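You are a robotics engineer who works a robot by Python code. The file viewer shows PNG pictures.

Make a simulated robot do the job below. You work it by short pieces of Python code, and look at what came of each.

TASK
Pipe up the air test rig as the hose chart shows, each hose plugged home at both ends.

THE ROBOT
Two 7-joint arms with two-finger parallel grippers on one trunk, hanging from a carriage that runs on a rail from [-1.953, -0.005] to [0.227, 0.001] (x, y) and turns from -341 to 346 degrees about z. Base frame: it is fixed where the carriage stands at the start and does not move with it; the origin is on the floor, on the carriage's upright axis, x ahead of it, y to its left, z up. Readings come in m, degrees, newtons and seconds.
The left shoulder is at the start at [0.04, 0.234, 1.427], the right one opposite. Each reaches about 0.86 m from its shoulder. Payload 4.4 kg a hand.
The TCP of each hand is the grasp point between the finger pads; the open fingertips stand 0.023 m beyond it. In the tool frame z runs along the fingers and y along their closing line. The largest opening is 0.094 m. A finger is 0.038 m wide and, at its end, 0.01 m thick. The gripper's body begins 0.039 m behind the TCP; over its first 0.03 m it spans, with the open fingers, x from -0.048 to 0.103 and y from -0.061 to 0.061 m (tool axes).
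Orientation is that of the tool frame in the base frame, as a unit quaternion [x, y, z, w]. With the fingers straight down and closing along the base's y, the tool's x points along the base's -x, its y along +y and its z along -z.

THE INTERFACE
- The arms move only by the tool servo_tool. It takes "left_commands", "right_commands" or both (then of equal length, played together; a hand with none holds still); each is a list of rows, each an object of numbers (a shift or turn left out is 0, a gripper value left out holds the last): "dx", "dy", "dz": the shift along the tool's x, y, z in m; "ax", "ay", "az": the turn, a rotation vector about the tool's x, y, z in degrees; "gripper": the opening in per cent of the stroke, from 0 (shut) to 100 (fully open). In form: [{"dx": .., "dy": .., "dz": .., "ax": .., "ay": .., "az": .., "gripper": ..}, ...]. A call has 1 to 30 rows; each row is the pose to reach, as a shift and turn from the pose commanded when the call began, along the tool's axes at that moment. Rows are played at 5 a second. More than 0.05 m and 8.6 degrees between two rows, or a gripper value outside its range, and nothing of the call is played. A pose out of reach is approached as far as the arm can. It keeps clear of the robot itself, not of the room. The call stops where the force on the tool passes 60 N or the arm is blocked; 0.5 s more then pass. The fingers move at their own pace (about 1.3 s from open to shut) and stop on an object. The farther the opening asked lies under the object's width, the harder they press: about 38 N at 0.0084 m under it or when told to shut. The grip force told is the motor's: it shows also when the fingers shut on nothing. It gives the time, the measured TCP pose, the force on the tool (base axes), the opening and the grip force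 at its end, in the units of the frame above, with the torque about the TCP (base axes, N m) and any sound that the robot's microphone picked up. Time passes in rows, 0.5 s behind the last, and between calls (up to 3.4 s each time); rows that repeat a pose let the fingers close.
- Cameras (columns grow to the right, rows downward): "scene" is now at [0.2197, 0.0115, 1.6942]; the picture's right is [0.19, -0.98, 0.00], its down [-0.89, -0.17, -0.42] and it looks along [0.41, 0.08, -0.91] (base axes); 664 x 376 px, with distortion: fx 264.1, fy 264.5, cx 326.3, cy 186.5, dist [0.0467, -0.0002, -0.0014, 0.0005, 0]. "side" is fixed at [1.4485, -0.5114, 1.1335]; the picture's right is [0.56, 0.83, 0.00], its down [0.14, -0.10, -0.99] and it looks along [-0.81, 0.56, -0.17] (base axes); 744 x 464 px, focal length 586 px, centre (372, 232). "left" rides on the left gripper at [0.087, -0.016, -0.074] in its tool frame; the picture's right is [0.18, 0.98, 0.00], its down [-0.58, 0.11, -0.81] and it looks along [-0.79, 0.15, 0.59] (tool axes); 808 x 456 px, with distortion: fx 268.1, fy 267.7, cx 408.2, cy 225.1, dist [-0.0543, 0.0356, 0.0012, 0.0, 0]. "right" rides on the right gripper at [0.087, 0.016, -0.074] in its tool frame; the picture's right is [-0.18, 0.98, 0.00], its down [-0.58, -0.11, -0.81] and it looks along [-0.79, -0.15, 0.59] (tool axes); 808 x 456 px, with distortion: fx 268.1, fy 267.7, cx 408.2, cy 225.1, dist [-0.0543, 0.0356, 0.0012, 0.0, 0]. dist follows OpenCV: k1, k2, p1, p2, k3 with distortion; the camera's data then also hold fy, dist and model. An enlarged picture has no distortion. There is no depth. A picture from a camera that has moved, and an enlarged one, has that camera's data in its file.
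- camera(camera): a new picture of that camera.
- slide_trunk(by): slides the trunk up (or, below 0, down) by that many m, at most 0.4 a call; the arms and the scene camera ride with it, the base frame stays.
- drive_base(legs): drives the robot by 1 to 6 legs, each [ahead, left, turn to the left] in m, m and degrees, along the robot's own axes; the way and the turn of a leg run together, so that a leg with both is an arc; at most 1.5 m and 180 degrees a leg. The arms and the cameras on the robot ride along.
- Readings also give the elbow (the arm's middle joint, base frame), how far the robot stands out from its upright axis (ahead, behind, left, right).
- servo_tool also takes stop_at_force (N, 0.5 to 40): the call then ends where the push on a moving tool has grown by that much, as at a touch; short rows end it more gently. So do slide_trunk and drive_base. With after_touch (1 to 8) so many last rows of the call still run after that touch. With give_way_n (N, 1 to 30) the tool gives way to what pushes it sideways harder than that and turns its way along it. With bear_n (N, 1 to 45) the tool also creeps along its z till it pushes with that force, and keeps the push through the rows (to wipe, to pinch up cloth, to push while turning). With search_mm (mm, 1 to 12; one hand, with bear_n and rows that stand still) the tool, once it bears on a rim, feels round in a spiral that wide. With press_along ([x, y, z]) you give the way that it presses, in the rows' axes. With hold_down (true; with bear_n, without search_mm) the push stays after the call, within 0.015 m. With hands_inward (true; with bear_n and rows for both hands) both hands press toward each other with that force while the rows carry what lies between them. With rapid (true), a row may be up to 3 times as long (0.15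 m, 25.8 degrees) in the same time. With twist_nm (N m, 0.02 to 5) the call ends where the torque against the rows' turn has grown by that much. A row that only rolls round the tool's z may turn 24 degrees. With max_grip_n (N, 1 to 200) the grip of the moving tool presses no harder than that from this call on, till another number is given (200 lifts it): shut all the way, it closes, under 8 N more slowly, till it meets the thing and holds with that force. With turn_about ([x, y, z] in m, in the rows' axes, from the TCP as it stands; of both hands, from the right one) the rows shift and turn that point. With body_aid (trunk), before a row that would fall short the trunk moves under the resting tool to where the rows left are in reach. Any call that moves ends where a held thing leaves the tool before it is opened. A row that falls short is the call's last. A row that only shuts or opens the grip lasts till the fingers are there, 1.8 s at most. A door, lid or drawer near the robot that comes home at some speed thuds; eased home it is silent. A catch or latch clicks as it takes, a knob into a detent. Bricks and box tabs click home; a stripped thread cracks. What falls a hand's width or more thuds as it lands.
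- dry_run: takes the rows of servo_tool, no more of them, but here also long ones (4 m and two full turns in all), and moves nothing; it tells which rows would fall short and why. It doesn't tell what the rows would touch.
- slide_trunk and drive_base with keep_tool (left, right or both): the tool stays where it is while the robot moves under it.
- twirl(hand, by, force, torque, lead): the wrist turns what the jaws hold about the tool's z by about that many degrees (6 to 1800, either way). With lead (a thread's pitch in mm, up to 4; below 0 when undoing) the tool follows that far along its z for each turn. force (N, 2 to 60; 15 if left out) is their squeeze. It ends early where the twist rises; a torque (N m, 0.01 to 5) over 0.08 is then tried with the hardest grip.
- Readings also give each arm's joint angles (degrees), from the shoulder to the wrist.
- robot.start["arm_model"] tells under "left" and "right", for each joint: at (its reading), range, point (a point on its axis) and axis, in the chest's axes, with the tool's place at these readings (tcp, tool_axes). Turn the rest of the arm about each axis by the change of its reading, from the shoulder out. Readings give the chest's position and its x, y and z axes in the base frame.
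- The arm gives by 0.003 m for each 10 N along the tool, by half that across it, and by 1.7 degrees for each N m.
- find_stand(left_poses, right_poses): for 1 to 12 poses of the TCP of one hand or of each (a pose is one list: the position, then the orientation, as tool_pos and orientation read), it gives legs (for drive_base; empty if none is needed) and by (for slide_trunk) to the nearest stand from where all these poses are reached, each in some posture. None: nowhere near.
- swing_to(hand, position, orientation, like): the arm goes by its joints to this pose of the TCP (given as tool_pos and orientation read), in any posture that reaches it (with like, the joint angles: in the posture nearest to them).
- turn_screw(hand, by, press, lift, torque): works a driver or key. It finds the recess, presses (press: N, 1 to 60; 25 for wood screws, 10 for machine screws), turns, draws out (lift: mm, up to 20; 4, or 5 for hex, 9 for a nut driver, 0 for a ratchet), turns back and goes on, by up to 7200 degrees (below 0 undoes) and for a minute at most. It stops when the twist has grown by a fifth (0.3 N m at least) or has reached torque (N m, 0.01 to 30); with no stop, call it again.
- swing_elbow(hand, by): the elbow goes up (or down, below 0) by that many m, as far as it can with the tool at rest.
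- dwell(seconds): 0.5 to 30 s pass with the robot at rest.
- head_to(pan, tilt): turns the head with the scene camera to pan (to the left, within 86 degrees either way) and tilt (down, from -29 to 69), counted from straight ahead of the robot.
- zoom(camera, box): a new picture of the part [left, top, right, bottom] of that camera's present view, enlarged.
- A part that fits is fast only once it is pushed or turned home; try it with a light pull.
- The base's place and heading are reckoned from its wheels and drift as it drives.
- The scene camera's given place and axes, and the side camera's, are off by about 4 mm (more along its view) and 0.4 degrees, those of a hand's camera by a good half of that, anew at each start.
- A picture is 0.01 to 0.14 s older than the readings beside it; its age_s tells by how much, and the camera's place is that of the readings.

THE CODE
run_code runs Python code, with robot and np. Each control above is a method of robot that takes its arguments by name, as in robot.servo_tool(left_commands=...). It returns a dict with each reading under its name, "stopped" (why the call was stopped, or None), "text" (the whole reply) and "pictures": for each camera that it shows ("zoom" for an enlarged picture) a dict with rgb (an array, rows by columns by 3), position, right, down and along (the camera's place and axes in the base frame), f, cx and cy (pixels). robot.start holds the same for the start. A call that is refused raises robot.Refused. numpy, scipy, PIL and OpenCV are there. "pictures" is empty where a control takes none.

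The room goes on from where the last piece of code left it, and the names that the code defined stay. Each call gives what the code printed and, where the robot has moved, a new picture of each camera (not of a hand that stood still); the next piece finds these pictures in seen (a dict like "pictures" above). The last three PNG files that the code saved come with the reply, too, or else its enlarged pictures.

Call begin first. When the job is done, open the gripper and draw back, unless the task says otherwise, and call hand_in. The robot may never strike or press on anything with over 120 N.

Request:
begin()

```text
The code runs in /workdir/runs/start0.
time_s: 0.0
left_tool_pos: [0.4504, 0.1563, 1.2272]
left_orientation: [0.0, 1.0, 0.0, 0.0]
left_wrist_force: [0.0, -0.6, -0.1]
left_moment: [0.0, -0.03, -0.01]
left_gripper_width: 0.0941
left_grasp_force: 0.0
left_joint angles: [55.6, 34.5, -53.2, 117.3, 70.3, -115.2, 69.2]
left_elbow: [0.3137, 0.4261, 1.2591]
right_tool_pos: [0.5872, -0.2174, 1.2345]
right_orientation: [0.0, 1.0, 0.0, 0.0]
right_wrist_force: [0.4, -0.6, 0.4]
right_moment: [0.01, 0.02, -0.05]
right_gripper_width: 0.0937
right_grasp_force: 0.0
right_joint angles: [59.1, 28.7, -44.4, 88.0, 59.0, -115.2, 41.1]
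right_elbow: [0.3431, -0.3952, 1.2722]
trunk travel left (down, up): [-0.564, 0.206]
robot x, y, heading: [0.0022, -0.0014, 0.2]
stands out: [0.642, 0.094, 0.506, 0.48]
chest position: [0.001, 0.0001, 1.4276]
chest axes: [[1.0, 0.0, 0.0], [0.0, 1.0, 0.0], [0.0, 0.0, 1.0]]
head pan, tilt: [10.8, 65.3]
at 0 s; pictures: scene, right, left, side
```

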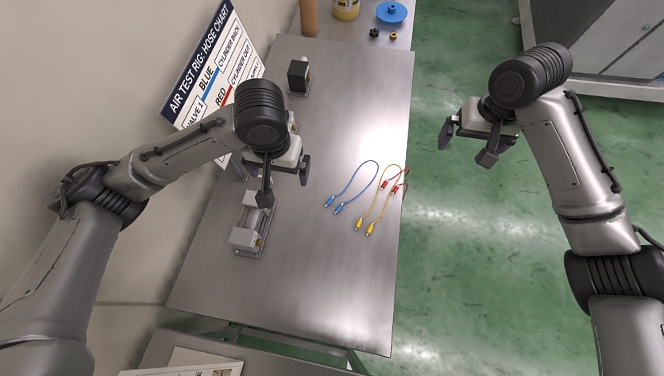

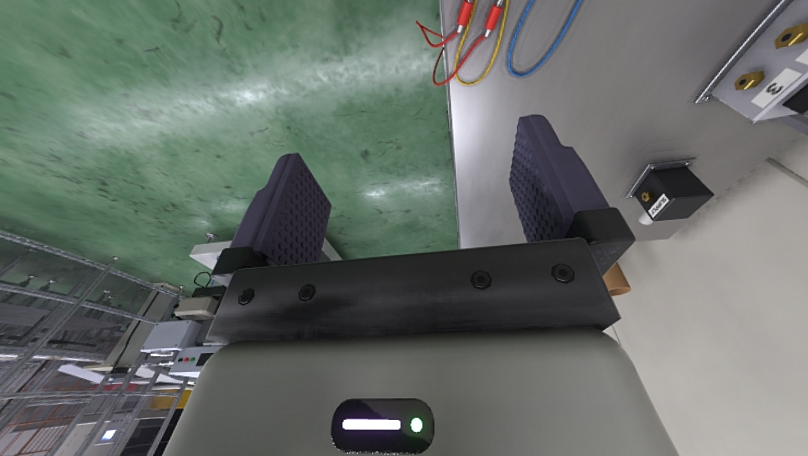

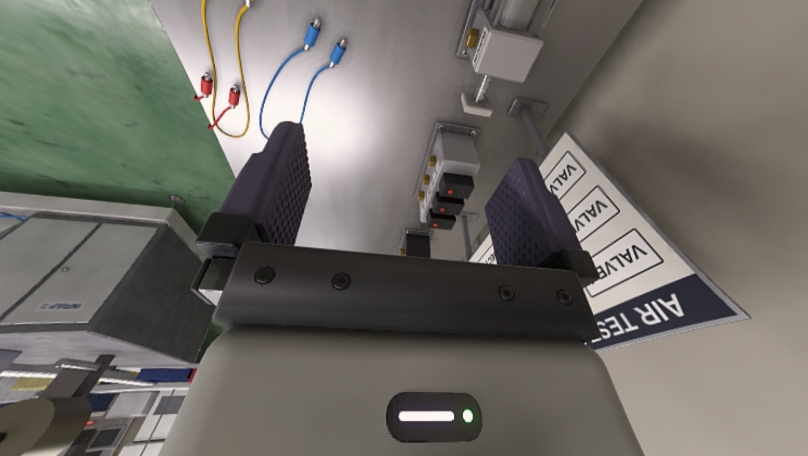

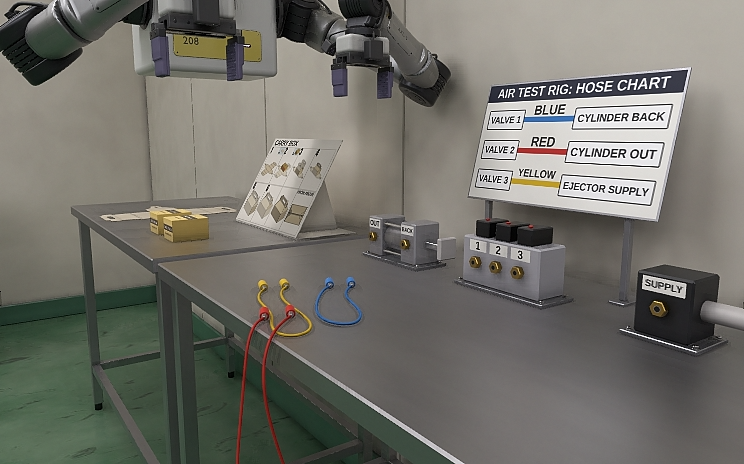

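```python
import numpy as np, cv2
from PIL import Image
print(robot.start.keys())
print(robot.start['arm_model'])
for k,v in robot.start['pictures'].items():
    print(k,{a:b for a,b in v.items() if a!='rgb'})
z1=robot.zoom(camera='side',box=[340,190,600,330])
z2=robot.zoom(camera='side',box=[200,250,400,400])
z3=robot.zoom(camera='scene',box=[300,140,430,250])
print(z1['text'])
```

```text
dict_keys(['stopped', 'text', 'time_s', 'left_tool_pos', 'left_orientation', 'left_wrist_force', 'left_moment', 'left_gripper_width', 'left_grasp_force', 'left_joint angles', 'left_elbow', 'right_tool_pos', 'right_orientation', 'right_wrist_force', 'right_moment', 'right_gripper_width', 'right_grasp_force', 'right_joint angles', 'right_elbow', 'trunk travel left (down, up)', 'robot x, y, heading', 'stands out', 'chest position', 'chest axes', 'head pan, tilt', 'pictures', 'arm_model'])
{'left': {'at': [55.55, 34.49, -53.17, 117.27, 70.28, -115.17, 69.16], 'range': [[-66.0, 170.0], [-23.0, 147.0], [-147.0, 147.0], [2.0, 144.0], [-164.0, 164.0], [-115.0, 115.0], [-172.0, 172.0]], 'point': [[0.04, 0.1614, 0.0], [0.04, 0.2343, 0.0], [0.1164, 0.298, -0.0524], [0.3168, 0.4258, -0.1672], [0.3795, 0.344, -0.1324], [0.4508, 0.1567, -0.0383], [0.4508, 0.1567, -0.0933]], 'axis': [[0.0, -1.0, 0.0], [0.5657, 0.0, 0.8246], [-0.6797, -0.5663, 0.4662], [-0.1729, -0.4941, -0.8521], [-0.3221, 0.8459, -0.4251], [-0.9345, -0.3559, 0.0], [0.0001, -0.0001, 1.0]], 'slides': [False, False, False, False, False, False, False], 'tcp': [0.4508, 0.1568, -0.2003], 'tool_axes': [[-1.0, -0.0002, 0.0001], [-0.0002, 1.0, 0.0001], [-0.0001, 0.0001, -1.0]]}, 'right': {'at': [59.13, 28.73, -44.35, 87.97, 59.02, -115.16, 41.11], 'range': [[-66.0, 170.0], [-23.0, 147.0], [-147.0, 147.0], [2.0, 144.0], [-164.0, 164.0], [-115.0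, 115.0], [-172.0, 172.0]], 'point': [[0.04, -0.1614, 0.0], [0.04, -0.2344, 0.0], [0.1246, -0.2884, -0.0505], [0.3424, -0.3952, -0.1547], [0.4362, -0.3488, -0.125], [0.587, -0.217, -0.0309], [0.587, -0.2171, -0.0859]], 'axis': [[0.0, -1.0, 0.0], [-0.5131, 0.0, -0.8583], [0.7527, -0.4806, -0.4499], [0.0637, -0.627, 0.7764], [0.6816, 0.5956, 0.4251], [0.6577, -0.7532, 0.0007], [0.0004, -0.0006, -1.0]], 'slides': [False, False, False, False, False, False, False], 'tcp': [0.5871, -0.2171, -0.1929], 'tool_axes': [[-1.0, -0.0002, -0.0004], [-0.0002, 1.0, -0.0006], [0.0004, -0.0006, -1.0]]}}
scene {'position': array([0.2197, 0.0115, 1.6942]), 'right': array([ 0.1882, -0.9821,  0.    ]), 'down': array([-0.8926, -0.1711, -0.4171]), 'along': array([ 0.4097,  0.0785, -0.9088]), 'f': 264.1, 'cx': 326.3, 'cy': 186.5, 'fy': 264.5, 'dist': array([ 0.0467, -0.0002, -0.0014,  0.0005,  0.    ]), 'model': 'radial', 'age_s': 0.046}
right {'position': array([ 0.5012, -0.2012,  1.3086]), 'right': array([0.183 , 0.9831, 0.0012]), 'down': array([ 0.5818, -0.1093,  0.8059]), 'along': array([ 0.7925, -0.1468, -0.592 ]), 'f': 268.1, 'cx': 408.2, 'cy': 225.1, 'fy': 267.7, 'dist': array([-0.0543,  0.0356,  0.0012,  0.    ,  0.    ]), 'model': 'radial', 'age_s': 0.052}
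left {'position': array([0.3634, 0.1407, 1.3002]), 'right': array([-1.838e-01,  9.830e-01, -8.000e-04]), 'down': array([0.5811, 0.1093, 0.8065]), 'along': array([ 0.7928,  0.1477, -0.5913]), 'f': 268.1, 'cx': 408.2, 'cy': 225.1, 'fy': 267.7, 'dist': array([-0.0543,  0.0356,  0.0012,  0.    ,  0.    ]), 'model': 'radial', 'age_s': 0.027}
side {'position': array([ 1.4485, -0.5114,  1.1335]), 'right': array([0.5648, 0.8252, 0.    ]), 'down': array([ 0.1407, -0.0963, -0.9854]), 'along': array([-0.8131,  0.5565, -0.1705]), 'f': 585.9, 'cx': 372.0, 'cy': 232.0, 'age_s': 0.038}
2.86 times; it has an f, cx and cy of its own
at 0 s; pictures: 002_zoom.png, 003_zoom.png, 004_zoom.png
```

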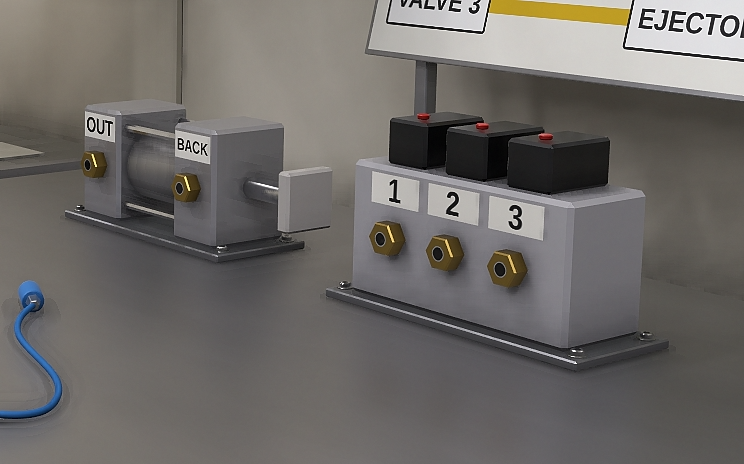

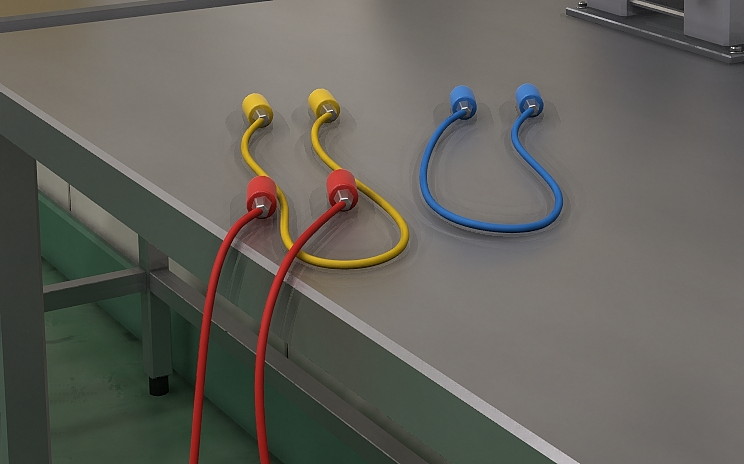

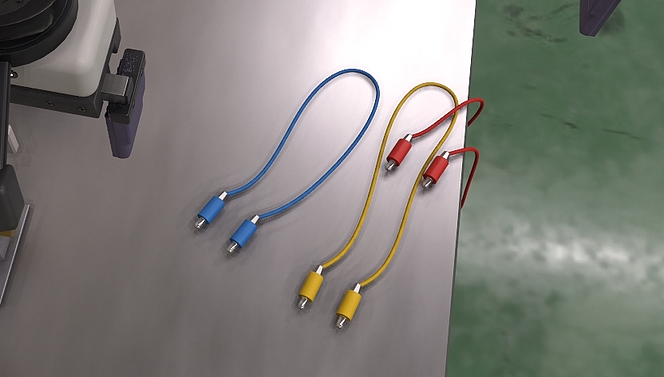

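```python
from scipy.spatial.transform import Rotation as Rot
def ray(p,u,v):
    if 'dist' in p and p['dist'] is not None:
        K=np.array([[p['f'],0,p['cx']],[0,p.get('fy',p['f']),p['cy']],[0,0,1]])
        x,y=cv2.undistortPointsIter(np.array([[[u,v]]],float),K,np.array(p['dist'],float),None,None,(3,100,1e-9))[0,0]
    else:
        x=(u-p['cx'])/p['f'];y=(v-p['cy'])/p.get('fy',p['f'])
    d=np.array(p['along'])+x*np.array(p['right'])+y*np.array(p['down'])
    return np.array(p['position']),d/np.linalg.norm(d)
def tri(*obs):
    A=np.zeros((3,3));b=np.zeros(3);rs=[ray(*o) for o in obs]
    for o,d in rs:
        M=np.eye(3)-np.outer(d,d);A+=M;b+=M@o
    X=np.linalg.solve(A,b)
    return X,[round(float(np.linalg.norm(np.cross(X-o,d))),4) for o,d in rs]
def onz(p,u,v,z):
    o,d=ray(p,u,v);return o+d*(z-o[2])/d[2]
def proj(p,X):
    r=np.array(X)-p['position'];c=np.array([r@p['right'],r@p['down'],r@p['along']])
    if 'dist' in p and p['dist'] is not None:
        K=np.array([[p['f'],0,p['cx']],[0,p.get('fy',p['f']),p['cy']],[0,0,1]])
        return cv2.projectPoints(c[None],np.zeros(3),np.zeros(3),K,np.array(p['dist'],float))[0].ravel()
    return np.array([p['cx']+p['f']*c[0]/c[2],p['cy']+p.get('fy',p['f'])*c[1]/c[2]])
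np.set_printoptions(precision=4,suppress=True)
Z1=z1['pictures']['zoom'];Z2=z2['pictures']['zoom'];Z3=z3['pictures']['zoom']
for n,a,b in [('blueA',(528,98),(211,209)),('blueB',(463,100),(243,234)),('yA',(324,103),(311,286)),('yB',(258,108),(349,305)),('rA',(342,187),(399,152)),('rB',(262,194),(436,169))]:
    print(n,tri((Z2,*a),(Z3,*b)))
P=robot.start['pictures']
print('v1',tri((Z1,383,239),(P['left'],429,160)))
print('v2',tri((Z1,440,253),(P['left'],423,179)))
print('v3',tri((Z1,501,269),(P['left'],418,195)))
print('back',tri((Z1,180,188),(P['left'],467,38)))
print('sup',tri((P['side'],657,309),(P['right'],645,196)))
z4=robot.zoom(camera='scene',box=[200,40,330,270])
z5=robot.zoom(camera='left',box=[200,0,380,150])
z6=robot.zoom(camera='side',box=[610,250,744,370])
```

```text
blueA (array([0.5451, 0.061 , 0.8545]), [0.0027, 0.0027])
blueB (array([0.5258, 0.0259, 0.854 ]), [0.002, 0.002])
yA (array([ 0.486 , -0.0471,  0.8542]), [0.0021, 0.0021])
yB (array([ 0.4745, -0.0849,  0.8541]), [0.0019, 0.0019])
rA (array([ 0.6436, -0.1149,  0.8546]), [0.0012, 0.0012])
rB (array([ 0.6317, -0.1536,  0.8546]), [0.0011, 0.0011])
v1 (array([0.687 , 0.2397, 0.8961]), [0.0028, 0.0028])
v2 (array([0.7371, 0.2395, 0.8968]), [0.003, 0.003])
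v3 (array([0.7863, 0.2397, 0.8967]), [0.003, 0.003])
back (array([0.4774, 0.2375, 0.8958]), [0.0041, 0.0041])
sup (array([1.0338, 0.2469, 0.8973]), [0.0045, 0.0045])
at 0 s; pictures: 005_zoom.png, 006_zoom.png, 007_zoom.png
```

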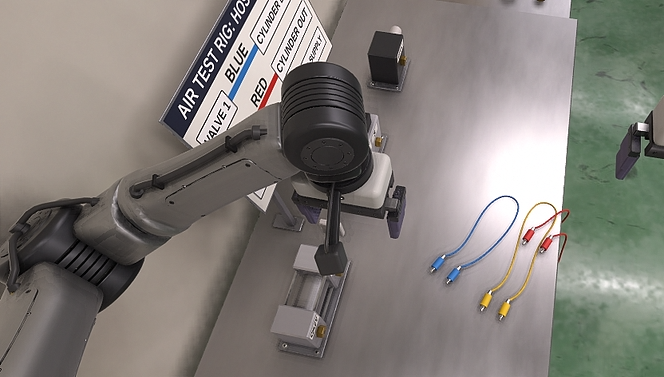

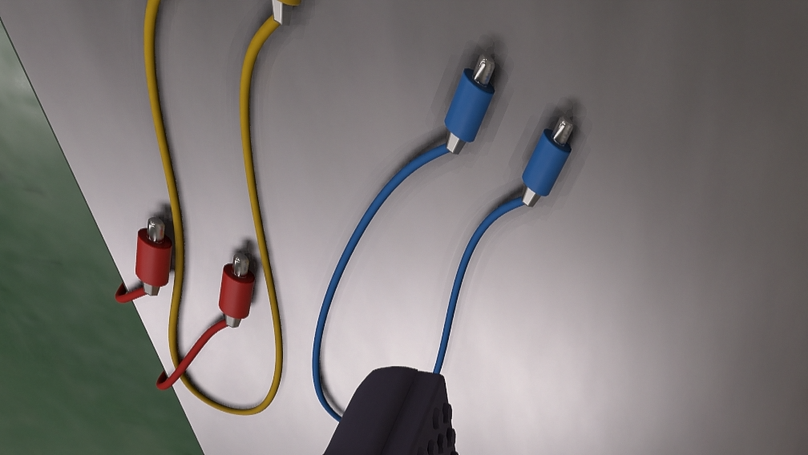

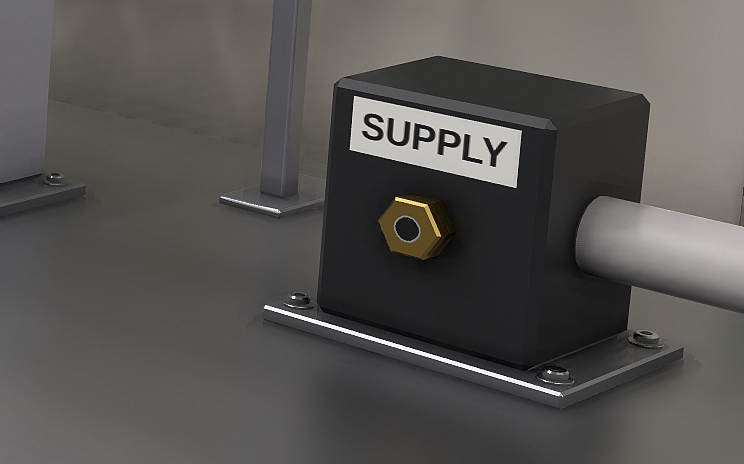

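```python
AM=robot.start['arm_model']
def fk(h,q,allp=False):
    m=AM[h];R=np.eye(3);t=np.zeros(3);pts=[];axs=[]
    for i in range(7):
        a=np.array(m['axis'][i]);a=a/np.linalg.norm(a);p=np.array(m['point'][i])
        pts.append(R@p+t);axs.append(R@a)
        Ri=Rot.from_rotvec(a*np.radians(q[i]-m['at'][i])).as_matrix()
        t=t+R@(p-Ri@p);R=R@Ri
    T=R@np.array(m['tcp'])+t;Rt=R@np.array(m['tool_axes']).T
    return (T,Rt,np.array(pts),np.array(axs)) if allp else (T,Rt)
def ik(h,pos,R,stand,q0=None,it=80):
    # stand=(x,heading,chest z)
    Rb=Rot.from_euler('z',stand[1],degrees=True).as_matrix()
    pc=Rb.T@(np.array(pos)-np.array([stand[0],0,stand[2]]));Rc=Rb.T@R
    rg=np.array(AM[h]['range']);q=np.array(AM[h]['at'] if q0 is None else q0,float)
    mid=rg.mean(1);half=(rg[:,1]-rg[:,0])/2
    for k in range(it):
        T,Rt,pts,axs=fk(h,q,True)
        e=np.r_[pc-T,0.2*Rot.from_matrix(Rc@Rt.T).as_rotvec()]
        J=np.vstack([np.cross(axs,T-pts).T,0.2*axs.T])
        Jp=J.T@np.linalg.inv(J@J.T+1e-4*np.eye(6))
        g=-0.15*((q-mid)/half)**5 if k<it-10 else np.zeros(7)
        dq=np.degrees(Jp@e+(np.eye(7)-Jp@J)@g)
        dq*=min(1,15/max(1e-9,np.abs(dq).max()))
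        q=np.clip(q+dq,rg[:,0],rg[:,1])
    T,Rt,pts,axs=fk(h,q,True)
    err=np.linalg.norm(np.r_[pc-T,0.2*Rot.from_matrix(Rc@Rt.T).as_rotvec()])
    return q,err,np.minimum(q-rg[:,0],rg[:,1]-q).min(),Rb@pts[3]+np.array([stand[0],0,stand[2]])
def Rg(az,tilt,roll=0):
    # plug points along azimuth az; camera behind the plug; fingers lean forward by tilt; roll about the plug axis
    d=np.array([np.cos(np.radians(az)),np.sin(np.radians(az)),0]);t=np.radians(tilt)
    z=d*np.sin(t)+np.array([0,0,-1])*np.cos(t);x=-d*np.cos(t)+np.array([0,0,-1])*np.sin(t)
    return Rot.from_rotvec(d*np.radians(roll)).as_matrix()@np.column_stack([x,np.cross(z,x),z])
for n,a,b in [('blueA',(198,227),(224,194)),('blueB',(230,251),(256,217)),('yA',(301,307),(320,268)),('yB',(339,326),(358,286)),('rA',(389,171),(410,136)),('rB',(425,187),(447,152))]:
    A=onz(Z3,*a,0.854);B=onz(Z3,*b,0.854);d=A-B
    print(n,A,B,np.linalg.norm(d),np.degrees(np.arctan2(d[1],d[0])))
S=P['side']
def ony(p,u,v,y):
    o,d=ray(p,u,v);return o+d*(y-o[1])/d[1]
for n,uv in dict(out=(88,164),back=(180,188),v1=(383,239),v3=(501,269),blocktop=(356,163),blocktop2=(574,206),blockbot=(566,346),sol=(548,146),cyltop=(215,134)).items():
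    print(n,ony(Z1,*uv,0.24),ony(Z1,*uv,0.252))
poses={'bA':([.545,.061,.868],Rg(155,20)),'yB':([.475,-.085,.868],Rg(165,20)),'rA':([.644,-.115,.868],Rg(160,20)),'out':([.36,.22,.91],Rg(90,20)),'back':([.477,.22,.91],Rg(90,20)),'v1':([.687,.22,.91],Rg(90,20)),'v3':([.787,.22,.91],Rg(90,20)),'sup':([1.034,.22,.91],Rg(90,20)),'supR':([1.034,.22,.91],Rg(90,20,-30))}
print(Rg(90,20,-30))
for st in [(0.22,0,1.427),(0.22,20,1.427),(0.22,40,1.427),(0.22,60,1.35)]:
    print(st)
    for n,(p,R) in poses.items():
        q,err,mg,el=ik('right',p,R,st)
        print('  ',n,q.round(0),round(err,4),round(mg),el)
```

```text
blueA [0.5257 0.0724 0.854 ] [0.5651 0.0535 0.854 ] 0.04370472912693053 154.36297625539257
blueB [0.5071 0.0371 0.854 ] [0.5468 0.018  0.854 ] 0.04403252489650407 154.31266801123775
yA [ 0.4649 -0.0387  0.854 ] [ 0.5065 -0.0512  0.854 ] 0.043485520805028835 163.2773874090443
yB [ 0.4535 -0.0764  0.854 ] [ 0.4955 -0.0894  0.854 ] 0.04400320302298089 162.84168966910713
rA [ 0.6213 -0.1061  0.854 ] [ 0.6648 -0.1233  0.854 ] 0.04674363795638412 158.42090799667537
rB [ 0.6106 -0.1434  0.854 ] [ 0.6537 -0.1621  0.854 ] 0.04700419354533591 156.5315298551392
out [0.3455 0.24   0.8926] [0.3279 0.252  0.8888]
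back [0.4679 0.24   0.8926] [0.4523 0.252  0.8887]
v1 [0.6834 0.24   0.8938] [0.6711 0.252  0.89  ]
v3 [0.783  0.24   0.8941] [0.7724 0.252  0.8903]
blocktop [0.6565 0.24   0.9396] [0.6438 0.252  0.9365]
blocktop2 [0.8347 0.24   0.9413] [0.8249 0.252  0.9382]
blockbot [0.8339 0.24   0.8589] [0.8241 0.252  0.8546]
sol [0.814  0.24   0.9729] [0.8039 0.252  0.9703]
cyltop [0.509  0.24   0.9391] [0.494 0.252 0.936]
[[ 0.171  -0.866   0.4698]
 [-0.9397  0.      0.342 ]
 [-0.2962 -0.5    -0.8138]]
(0.22, 0, 1.427)
   bA [ 38.   7. -87.  75.  60. -72. -87.] 0.0 30 [ 0.4904 -0.2517  1.1306]
   yB [ 32.  30. -88.  98.  56. -74. -94.] 0.0 41 [ 0.4428 -0.3916  1.1388]
   rA [  43.   23.  -83.   72.   72.  -73. -113.] 0.0 42 [ 0.5071 -0.3543  1.1705]
   out [ 13.  -6. -88.  88.  13. -74.  -1.] 0.0 17 [ 0.3457 -0.162   1.0683]
   back [ 27.  -7. -85.  78.  29. -68.  -6.] 0.0 16 [ 0.4296 -0.1566  1.1008]
   v1 [ 46. -20. -79.  33.  58. -54. -39.] 0.0 3 [ 0.5092 -0.0756  1.1948]
   v3 [ 52. -18. -83.  24.  70. -49. -47.] 0.0708 5 [ 0.534  -0.0897  1.2144]
   sup [ 55. -23. -70.   4.  63. -49. -62.] 0.2593 0 [ 0.5405 -0.0609  1.2469]
   supR [  59.  -19. -108.   11.   80.  -17.  -50.] 0.1868 4 [ 0.5513 -0.083   1.2441]
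(0.22, 20, 1.427)
   bA [ 32.  26. -80.  90.  57. -68. -74.] 0.0 47 [ 0.5614 -0.268   1.1313]
   yB [ 19.  44. -78. 108.  50. -66. -83.] 0.0 36 [ 0.5144 -0.3967  1.1552]
   rA [  30.   45.  -73.   88.   70.  -66. -103.] 0.0 49 [ 0.5649 -0.3836  1.1855]
   out [ 18.   2. -85.  95.  12. -75.  17.] 0.0 25 [ 0.4412 -0.152   1.0699]
   back [ 28.   7. -81.  90.  25. -69.  10.] 0.0 30 [ 0.5124 -0.1585  1.0978]
   v1 [ 42.   7. -72.  64.  49. -58. -17.] 0.0 30 [ 0.5854 -0.1322  1.1543]
   v3 [ 50.  -2. -67.  34.  62. -54. -41.] 0.0 21 [ 0.5998 -0.0675  1.1963]
   sup [ 58.  -7. -64.   7.  73. -49. -66.] 0.1769 5 [ 0.6134 -0.0293  1.2431]
   supR [  60.   -5. -106.   10.   94.  -17.  -54.] 0.1153 8 [ 0.614  -0.0419  1.2326]
(0.22, 40, 1.427)
   bA [ 20.  42. -71. 102.  53. -60. -62.] 0.0 42 [ 0.6339 -0.2594  1.1513]
   yB [  3.  56. -71. 115.  42. -53. -67.] 0.0 29 [ 0.6081 -0.3643  1.1943]
   rA [  9.  63. -61.  99.  71. -50. -94.] 0.0 45 [ 0.6432 -0.3712  1.2387]
   out [ 17.  12. -80. 103.   8. -76.  32.] 0.0 35 [ 0.521  -0.1199  1.0724]
   back [ 23.  22. -74. 102.  20. -70.  24.] 0.0 42 [ 0.5865 -0.1411  1.1003]
   v1 [ 33.  29. -63.  84.  44. -59.  -3.] 0.0 52 [ 0.6528 -0.1491  1.1478]
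   v3 [ 38.  27. -58.  67.  55. -56. -21.] 0.0 50 [ 0.6705 -0.1225  1.1666]
   sup [ 54.  16. -54.  18.  72. -54. -62.] 0.1049 16 [ 0.6901 -0.0173  1.229 ]
   supR [ 57.  13. -93.   9.  96. -19. -60.] 0.0486 7 [0.6743 0.0039 1.2225]
(0.22, 60, 1.35)
   bA [  5.  64. -62. 125.  46. -52. -39.] 0.0 19 [ 0.7403 -0.2177  1.164 ]
   yB [-11.  72. -72. 133.  19. -43. -31.] 0.0 11 [ 0.7348 -0.2711  1.2068]
   rA [ -9.  89. -67. 117.  65. -19. -69.] 0.0 27 [ 0.7699 -0.2638  1.311 ]
   out [ 22.  24. -80. 124.  10. -90.  54.] 0.0 20 [ 0.621  -0.0286  1.0234]
   back [ 23.  40. -71. 125.  20. -79.  45.] 0.0 19 [ 0.6936 -0.0803  1.0699]
   v1 [ 21.  56. -52. 111.  44. -60.  18.] 0.0 33 [ 0.7499 -0.1461  1.1426]
   v3 [ 23.  58. -47.  97.  58. -56.  -0.] 0.0 47 [ 0.7602 -0.1466  1.159 ]
   sup [ 54.  37. -34.  14.  73. -62. -69.] 0.0 12 [0.7604 0.0392 1.1898]
   supR [ 38.  52. -51.  56.  48. -38. -26.] 0.0 54 [ 0.7699 -0.0729  1.1648]
at 0 s; pictures: none, as the robot has not moved
```

```python
def save(p,name):
    Image.fromarray(np.asarray(p['rgb']).astype(np.uint8)).save(name)
pics={}
for i,(pa,ti) in enumerate([(80,45),(30,30),(0,50)]):
    r=robot.head_to(pan=pa,tilt=ti)
    c=robot.camera(camera='scene')['pictures']['scene'];pics['h%d'%i]=c;save(c,'h%d.png'%i)
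print(r['text'])
```

```text
time_s: 4.7
left_tool_pos: [0.4504, 0.1563, 1.2272]
left_orientation: [0.0, 1.0, 0.0, 0.0]
left_wrist_force: [0.2, 0.3, 0.4]
left_moment: [0.01, 0.0, 0.04]
left_gripper_width: 0.0941
left_grasp_force: 0.1
left_joint angles: [55.6, 34.5, -53.2, 117.3, 70.3, -115.2, 69.2]
left_elbow: [0.3137, 0.4261, 1.2591]
right_tool_pos: [0.5872, -0.2174, 1.2345]
right_orientation: [0.0, 1.0, 0.0, 0.0]
right_wrist_force: [0.6, 0.0, -0.7]
right_moment: [0.0, -0.03, 0.0]
right_gripper_width: 0.0937
right_grasp_force: 0.0
right_joint angles: [59.1, 28.7, -44.4, 88.0, 59.0, -115.2, 41.1]
right_elbow: [0.3431, -0.3952, 1.2722]
trunk travel left (down, up): [-0.564, 0.206]
robot x, y, heading: [0.0022, -0.0014, 0.2]
stands out: [0.642, 0.094, 0.506, 0.48]
chest position: [0.001, 0.0001, 1.4276]
chest axes: [[1.0, 0.0, 0.0], [0.0, 1.0, 0.0], [0.0, 0.0, 1.0]]
head pan, tilt: [0.2, 49.9]
at 5 s; pictures: scene, side, h0.png, h1.png, h2.png
```

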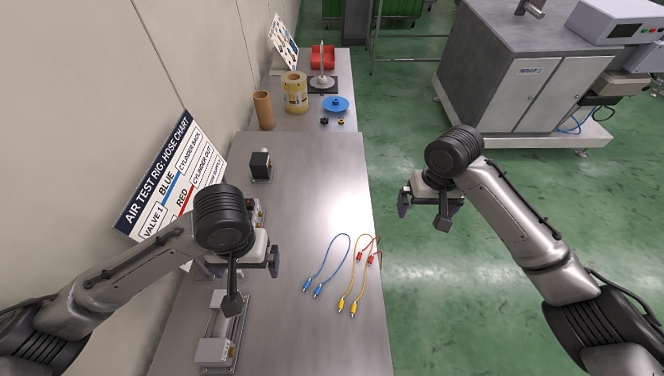

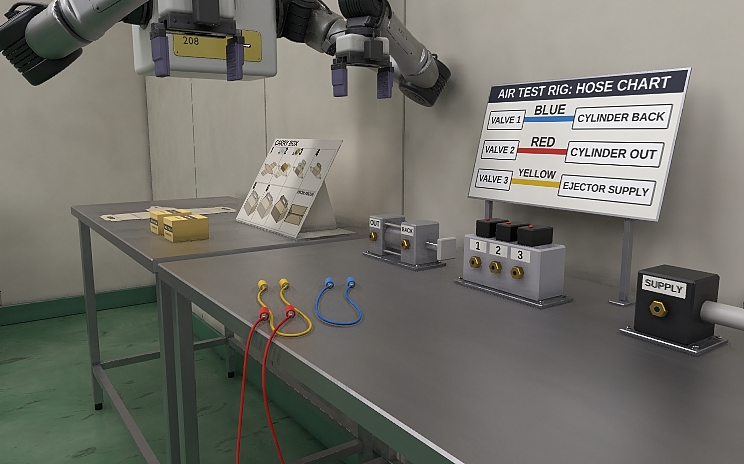

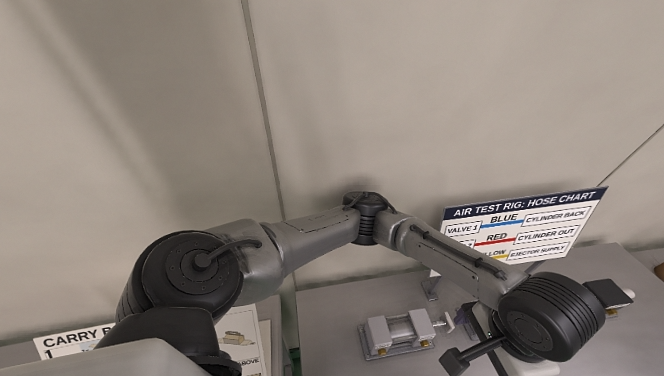

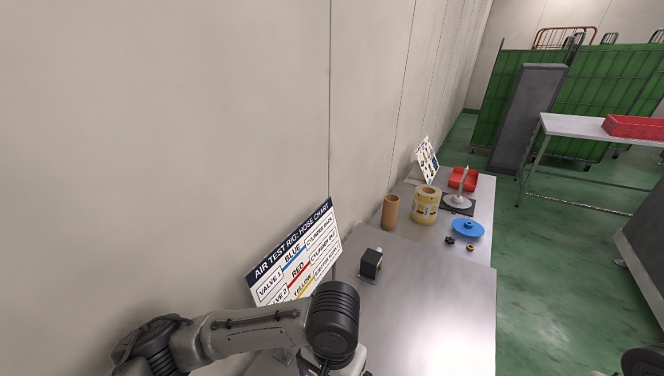

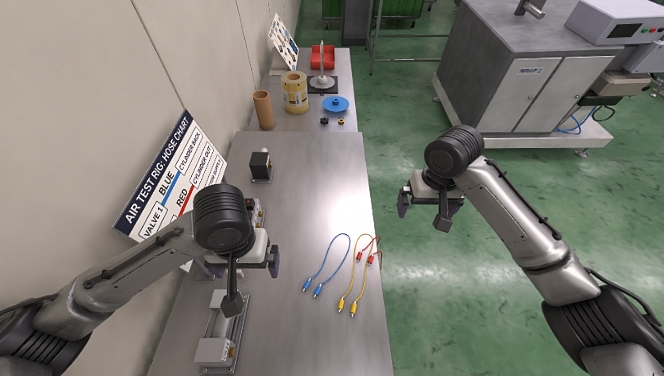

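```python
h0,h1,h2=pics['h0'],pics['h1'],pics['h2']
print('chartTL',tri((S,491,86),(h0,446,208),(h2,112,227)))
print('chartTR',tri((S,692,67),(h0,609,186),(h2,186,109)))
print('chartBR',tri((S,659,222),(h2,228,163)))
print('tableBL',onz(h0,296,289,.845),'BR',onz(h0,617,243,.845),onz(h2,236,131,.845),'FR',onz(h2,362,131,.845),onz(h2,380,270,.845),onz(P['scene'],391,357,.845))
print('wall seam',tri((S,405,100),(h0,262,100)))
o,d=ray(S,405,100);o2,d2=ray(h0,262,100)
t=np.linalg.solve(np.c_[d[:2],-d2[:2]],(o2-o)[:2]);print(o+t[0]*d)
print('carry top right',tri((S,343,139),(h0,200,305)), 'TL', tri((S,276,138),(h0,33,339)))
print('wall floor',onz(h1,463,108,0))
for q in [[55.6,34.5,-53.2,117.3,70.3,-115.2,69.2],[20,0,0,130,0,0,0],[0,0,0,135,0,0,0],[20,10,-30,135,0,0,0],[-20,0,0,135,0,0,0],[0,0,-90,135,0,0,0],[0,0,-60,135,0,0,0]]:
    T,R,pts,_=fk('left',q,True);print(q,'elbow',pts[3],'wrist',pts[5],'tcp',T)
```

```text
chartTL (array([0.5261, 0.4358, 1.2328]), [0.0064, 0.0016, 0.0051])
chartTR (array([0.9506, 0.4362, 1.2322]), [0.0009, 0.0016, 0.0018])
chartBR (array([0.9543, 0.3751, 0.9943]), [0.0029, 0.0029])
tableBL [0.1412 0.479  0.845 ] BR [1.3298 0.4616 0.845 ] [1.3401 0.4699 0.845 ] FR [ 1.344  -0.1819  0.845 ] [ 0.6001 -0.18    0.845 ] [ 0.1401 -0.1807  0.845 ]
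wall seam (array([0.0804, 0.6286, 1.3219]), [0.1214, 0.1214])
[0.1421 0.4924 1.2163]
carry top right (array([-0.0535,  0.3854,  1.1048]), [0.0233, 0.0233]) TL (array([-0.3727,  0.3526,  1.1093]), [0.0064, 0.0064])
wall floor [8.2107 0.5074 0.    ]
[55.6, 34.5, -53.2, 117.3, 70.3, -115.2, 69.2] elbow [ 0.3169  0.4258 -0.167 ] wrist [ 0.4507  0.1566 -0.038 ] tcp [ 0.4507  0.1568 -0.2   ]
[20, 0, 0, 130, 0, 0, 0] elbow [ 0.1975  0.2343 -0.3413] wrist [ 0.3873  0.2344 -0.0749] tcp [0.4683 0.2345 0.0654]
[0, 0, 0, 135, 0, 0, 0] elbow [ 0.0713  0.2343 -0.3745] wrist [ 0.3236  0.2344 -0.1664] tcp [ 0.4381  0.2345 -0.0518]
[20, 10, -30, 135, 0, 0, 0] elbow [ 0.1925  0.284  -0.3399] wrist [ 0.3353  0.1236 -0.0931] tcp [0.3933 0.0474 0.0375]
[-20, 0, 0, 135, 0, 0, 0] elbow [-0.0587  0.2343 -0.3626] wrist [ 0.2496  0.2344 -0.2534] tcp [ 0.3964  0.2345 -0.1848]
[0, 0, -90, 135, 0, 0, 0] elbow [ 0.04    0.2031 -0.3745] wrist [ 0.04   -0.0492 -0.1664] tcp [ 0.0401 -0.1638 -0.0518]
[0, 0, -60, 135, 0, 0, 0] elbow [ 0.0556  0.2073 -0.3745] wrist [ 0.1818 -0.0112 -0.1664] tcp [ 0.2391 -0.1104 -0.0518]
at 5 s; pictures: none, as the robot has not moved
```

```python
def show(r,h='right'):
    print('stop:',r['stopped'],'| t',r['time_s'],'| pos',r[h+'_tool_pos'],'q',r[h+'_orientation'],'F',r[h+'_wrist_force'],'w',r[h+'_gripper_width'],'gf',r[h+'_grasp_force'])
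    print('   joints',r[h+'_joint angles'],'elbow',r[h+'_elbow'],'base',r['robot x, y, heading'],'chest',r['chest position'])
r=robot.slide_trunk(by=0.18);show(r,'left')
r=robot.drive_base(legs=[[0,0,-20]]);show(r,'left');print(r['text'])
q0=np.array(r['left_joint angles']);qp=np.array([-58,0,0,138,0,-40,0.])
for qp in [np.array([-58,0,0,138,0,-40,0.]),np.array([-58,0,0,138,0,40,0.]),np.array([-58,0,0,138,70,0,0.])]:
  print(qp)
  for s in np.linspace(0,1,6):
    T,R,pts,_=fk('left',q0+(qp-q0)*s,True);print(round(s,1),'elbow',pts[3],'wrist',pts[5],'tcp',T,'x',R[:,0])
```

```text
stop: None | t 7.5 | pos [0.4513, 0.157, 1.4058] q [0.0, 1.0, 0.0, 0.0] F [0.3, -0.8, -0.2] w 0.0941 gf 0.1
   joints [55.7, 34.5, -53.1, 117.3, 70.5, -115.3, 69.3] elbow [0.3173, 0.4276, 1.4383] base [0.0022, -0.0014, 0.2] chest [0.0008, 0.0001, 1.6045]
stop: None | t 9.1 | pos [0.4762, -0.002, 1.4064] q [0.168, 0.986, 0.0, -0.001] F [0.2, 0.7, 0.7] w 0.0941 gf 0.1
   joints [55.8, 34.5, -53.1, 117.3, 70.5, -115.3, 69.3] elbow [0.4409, 0.2955, 1.4376] base [0.0005, 0.0025, -19.5] chest [0.0008, 0.0001, 1.6045]
time_s: 9.1
left_tool_pos: [0.4762, -0.002, 1.4064]
left_orientation: [0.168, 0.986, 0.0, -0.001]
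left_wrist_force: [0.2, 0.7, 0.7]
left_moment: [0.01, -0.02, 0.0]
left_gripper_width: 0.0941
left_grasp_force: 0.1
left_joint angles: [55.8, 34.5, -53.1, 117.3, 70.5, -115.3, 69.3]
left_elbow: [0.4409, 0.2955, 1.4376]
right_tool_pos: [0.4806, -0.4001, 1.4137]
right_orientation: [0.168, 0.986, 0.0, 0.001]
right_wrist_force: [0.4, 0.0, 0.0]
right_moment: [-0.04, -0.03, 0.0]
right_gripper_width: 0.0937
right_grasp_force: 0.1
right_joint angles: [59.2, 28.7, -44.2, 88.0, 59.1, -115.3, 41.1]
right_elbow: [0.1905, -0.4872, 1.4494]
trunk travel left (down, up): [-0.742, 0.028]
robot x, y, heading: [0.0005, 0.0025, -19.5]
stands out: [0.643, 0.094, 0.505, 0.479]
chest position: [0.0008, 0.0001, 1.6045]
chest axes: [[0.9433, -0.3319, 0.0], [0.3319, 0.9433, 0.0], [0.0, 0.0, 1.0]]
head pan, tilt: [0.1, 49.9]
[-58.   0.   0. 138.   0. -40.   0.]
0.0 elbow [ 0.3175  0.4259 -0.1659] wrist [ 0.4509  0.1569 -0.0361] tcp [ 0.4511  0.157  -0.1981] x [-1.     -0.0013 -0.0012]
0.2 elbow [ 0.2456  0.3891 -0.2739] wrist [ 0.4084  0.1468 -0.1264] tcp [ 0.4186  0.0891 -0.2774] x [-0.9872  0.1154 -0.1103]
0.4 elbow [ 0.1297  0.3513 -0.3457] wrist [ 0.3482  0.1536 -0.2038] tcp [ 0.3825  0.0591 -0.3308] x [-0.9594  0.0289 -0.2805]
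0.6 elbow [-0.0108  0.3127 -0.364 ] wrist [ 0.2689  0.1737 -0.2668] tcp [ 0.34    0.0797 -0.378 ] x [-0.8856 -0.1496 -0.4396]
0.8 elbow [-0.1499  0.2736 -0.322 ] wrist [ 0.169   0.2023 -0.3074] tcp [ 0.269   0.1457 -0.4216] x [-0.7849 -0.2071 -0.584 ]
1.0 elbow [-0.2611  0.2343 -0.225 ] wrist [ 0.0542  0.2344 -0.3123] tcp [ 0.1583  0.2344 -0.4364] x [-0.7659 -0.0001 -0.643 ]
[-58.   0.   0. 138.   0.  40.   0.]
0.0 elbow [ 0.3175  0.4259 -0.1659] wrist [ 0.4509  0.1569 -0.0361] tcp [ 0.4511  0.157  -0.1981] x [-1.     -0.0013 -0.0012]
0.2 elbow [ 0.2456  0.3891 -0.2739] wrist [ 0.4084  0.1468 -0.1264] tcp [ 0.4378  0.0543 -0.2561] x [-0.9678  0.0414 -0.2484]
0.4 elbow [ 0.1297  0.3513 -0.3457] wrist [ 0.3482  0.1536 -0.2038] tcp [ 0.4283  0.0254 -0.262 ] x [-0.808  -0.2661 -0.5256]
0.6 elbow [-0.0108  0.3127 -0.364 ] wrist [ 0.2689  0.1737 -0.2668] tcp [ 0.4023  0.0819 -0.2619] x [-0.3882 -0.6017 -0.698 ]
0.8 elbow [-0.1499  0.2736 -0.322 ] wrist [ 0.169   0.2023 -0.3074] tcp [ 0.3218  0.1749 -0.2609] x [ 0.1613 -0.5223 -0.8374]
1.0 elbow [-0.2611  0.2343 -0.225 ] wrist [ 0.0542  0.2344 -0.3123] tcp [ 0.1944  0.2345 -0.2312] x [ 0.5002 -0.     -0.8659]
[-58.   0.   0. 138.  70.   0.   0.]
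0.0 elbow [ 0.3175  0.4259 -0.1659] wrist [ 0.4509  0.1569 -0.0361] tcp [ 0.4511  0.157  -0.1981] x [-1.     -0.0013 -0.0012]
0.2 elbow [ 0.2456  0.3891 -0.2739] wrist [ 0.4084  0.1468 -0.1264] tcp [ 0.3926  0.0565 -0.2599] x [-0.9808  0.1945 -0.0151]
0.4 elbow [ 0.1297  0.3513 -0.3457] wrist [ 0.3482  0.1536 -0.2038] tcp [ 0.3497  0.0054 -0.2692] x [-0.9903  0.0479 -0.1303]
0.6 elbow [-0.0108  0.3127 -0.364 ] wrist [ 0.2689  0.1737 -0.2668] tcp [ 0.333   0.0251 -0.2748] x [-0.9121 -0.3858 -0.1388]
0.8 elbow [-0.1499  0.2736 -0.322 ] wrist [ 0.169   0.2023 -0.3073] tcp [ 0.303   0.1112 -0.3073] x [-0.5584 -0.8206 -0.1221]
1.0 elbow [-0.2611  0.2343 -0.225 ] wrist [ 0.0542  0.2344 -0.3123] tcp [ 0.2137  0.2344 -0.3404] x [-0.0592 -0.9397 -0.3368]
at 9 s; pictures: scene, right, left, side
```

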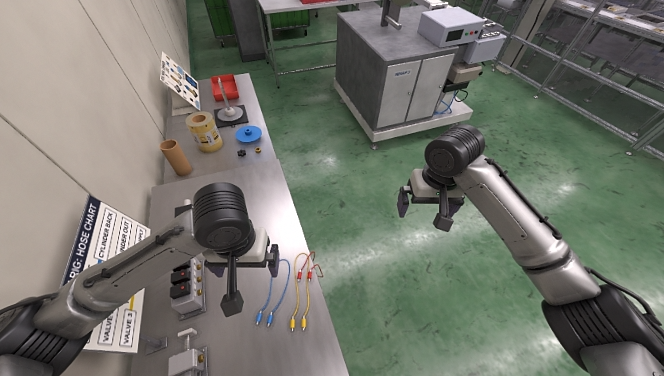

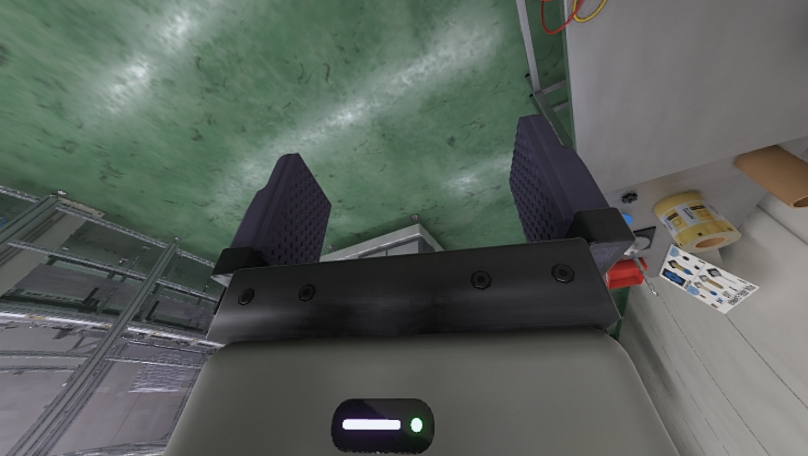

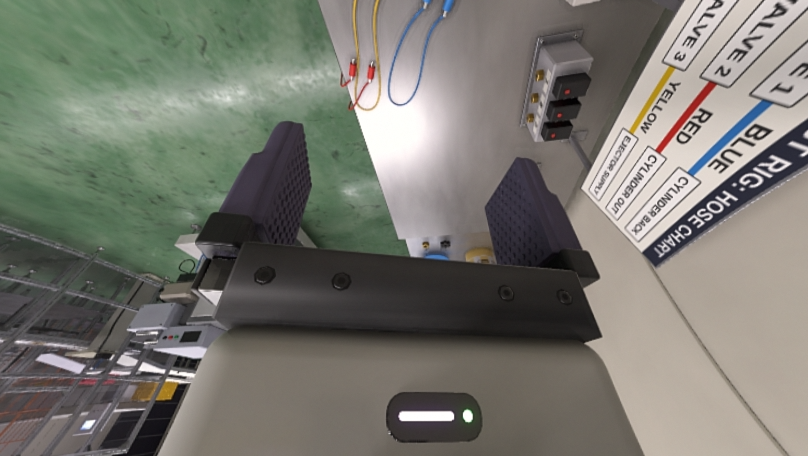

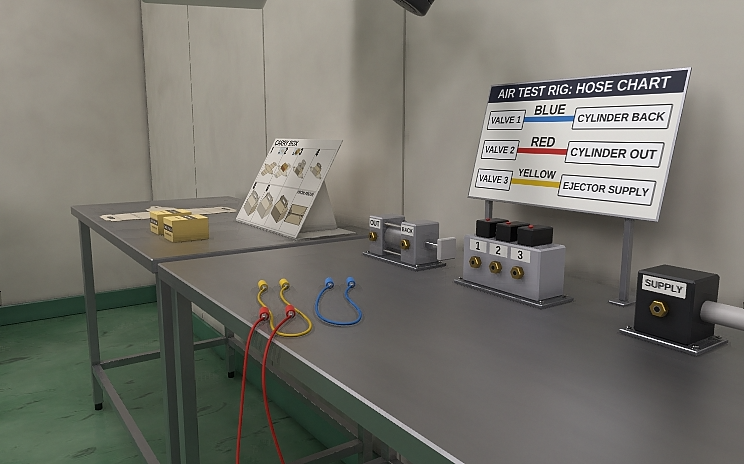

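```python
def chest_pose(r):
    A=np.array(r['chest axes']).T
    return np.array(r['chest position']),A
c,A=chest_pose(r);print(A)
qp=[-58,2,0,136,0,40,0.]
T,R=fk('left',qp)
hd=r['robot x, y, heading'][2]
Rb=Rot.from_euler('z',hd,degrees=True).as_matrix()
pos=Rb@T+c;quat=Rot.from_matrix(Rb@R).as_quat()
print(pos,quat)
try:
    r=robot.swing_to(hand='left',position=pos.tolist(),orientation=quat.tolist(),like=qp);show(r,'left');print(r['stands out'])
except robot.Refused as e: print('refused',e)
```

```text
[[ 0.9433  0.3319  0.    ]
 [-0.3319  0.9433  0.    ]
 [ 0.      0.      1.    ]]
[0.2619 0.1564 1.3574] [ 0.1025  0.5048 -0.153   0.8434]
refused it found no way there; nothing moved
at 9 s; pictures: scene, side
```

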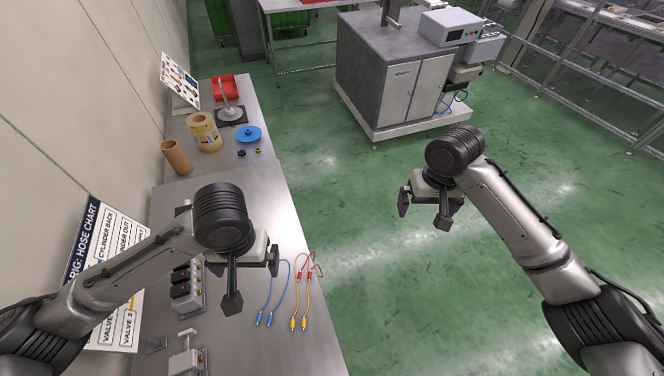

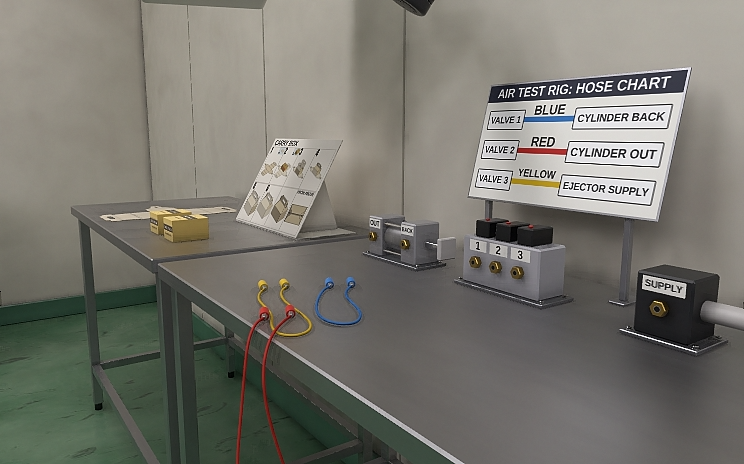

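```python
def swing_q(h,qp):
    global r
    c=np.array(r['chest position']);hd=r['robot x, y, heading'][2]
    T,R=fk(h,qp);Rb=Rot.from_euler('z',hd,degrees=True).as_matrix()
    pos=Rb@T+c;quat=Rot.from_matrix(Rb@R).as_quat()
    try:
        r=robot.swing_to(hand=h,position=pos.tolist(),orientation=quat.tolist(),like=[float(x) for x in qp]);show(r,h);print(r['stands out']);return True
    except robot.Refused as e: print('refused',e);return False
ok=swing_q('left',[15,22,-30,122,40,-55,40])
if ok: ok=swing_q('left',[-20,14,-10,128,15,0,15])
if ok: ok=swing_q('left',[-52,12,0,132,0,35,0])
```

```text
stop: None | t 11.5 | pos [0.4648, -0.107, 1.3493] q [0.165, 0.822, -0.471, 0.275] F [0.5, -0.3, 0.3] w 0.0941 gf 0.1
   joints [29.8, 37.0, -51.4, 121.8, 33.8, -41.5, 63.5] elbow [0.3489, 0.3422, 1.3401] base [0.0005, 0.0026, -19.5] chest [0.0008, 0.0002, 1.6042]
[0.643, 0.094, 0.52, 0.479]
refused it found no way there; nothing moved
at 11 s; pictures: scene, left, side
```

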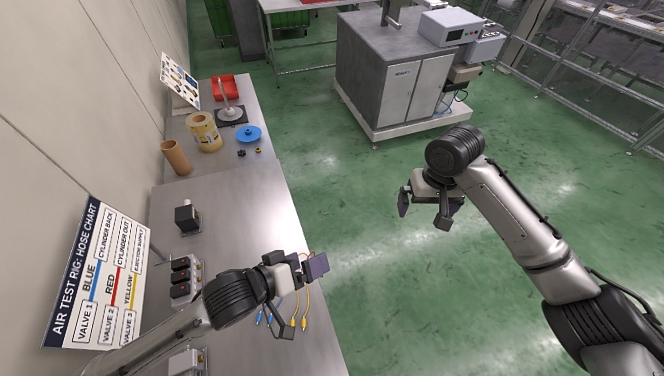

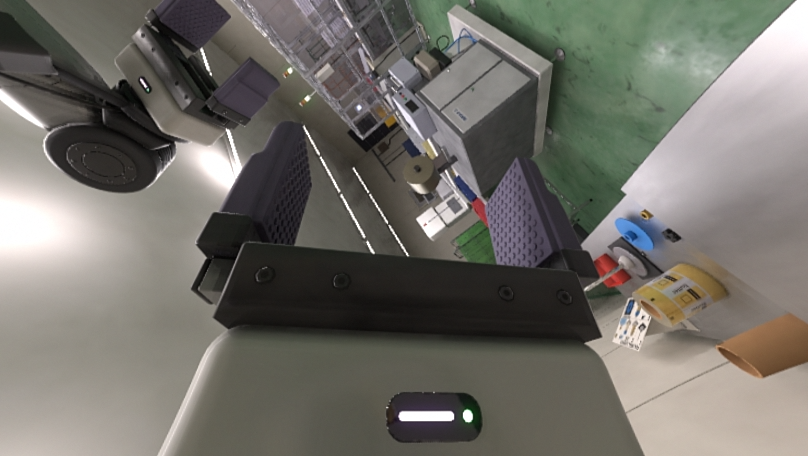

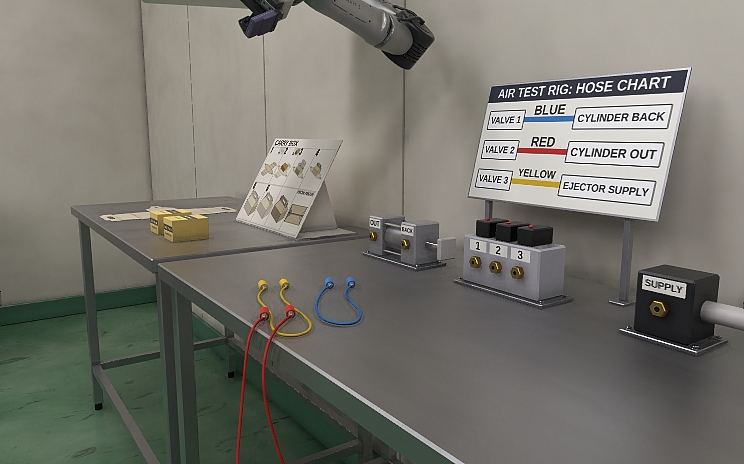

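```python
r=robot.swing_elbow(hand='left',by=-0.12);show(r,'left');print(r['stands out']);print(r['text'][:300])
```

```text
stop: None | t 13.2 | pos [0.4644, -0.1074, 1.3496] q [0.167, 0.822, -0.471, 0.274] F [-0.7, 0.5, 0.1] w 0.0941 gf 0.1
   joints [6.9, 0.7, -12.1, 121.8, 39.2, -71.9, 17.7] elbow [0.1874, 0.1823, 1.2345] base [0.0005, 0.0026, -19.5] chest [0.0008, 0.0003, 1.6045]
[0.643, 0.094, 0.294, 0.479]
time_s: 13.2
left_tool_pos: [0.4644, -0.1074, 1.3496]
left_orientation: [0.167, 0.822, -0.471, 0.274]
left_wrist_force: [-0.7, 0.5, 0.1]
left_moment: [0.0, -0.03, -0.05]
left_gripper_width: 0.0941
left_grasp_force: 0.1
left_joint angles: [6.9, 0.7, -12.1, 121.8, 39.2, -71.9, 17.7]
left_elbow: [0.187
at 13 s; pictures: scene, side
```

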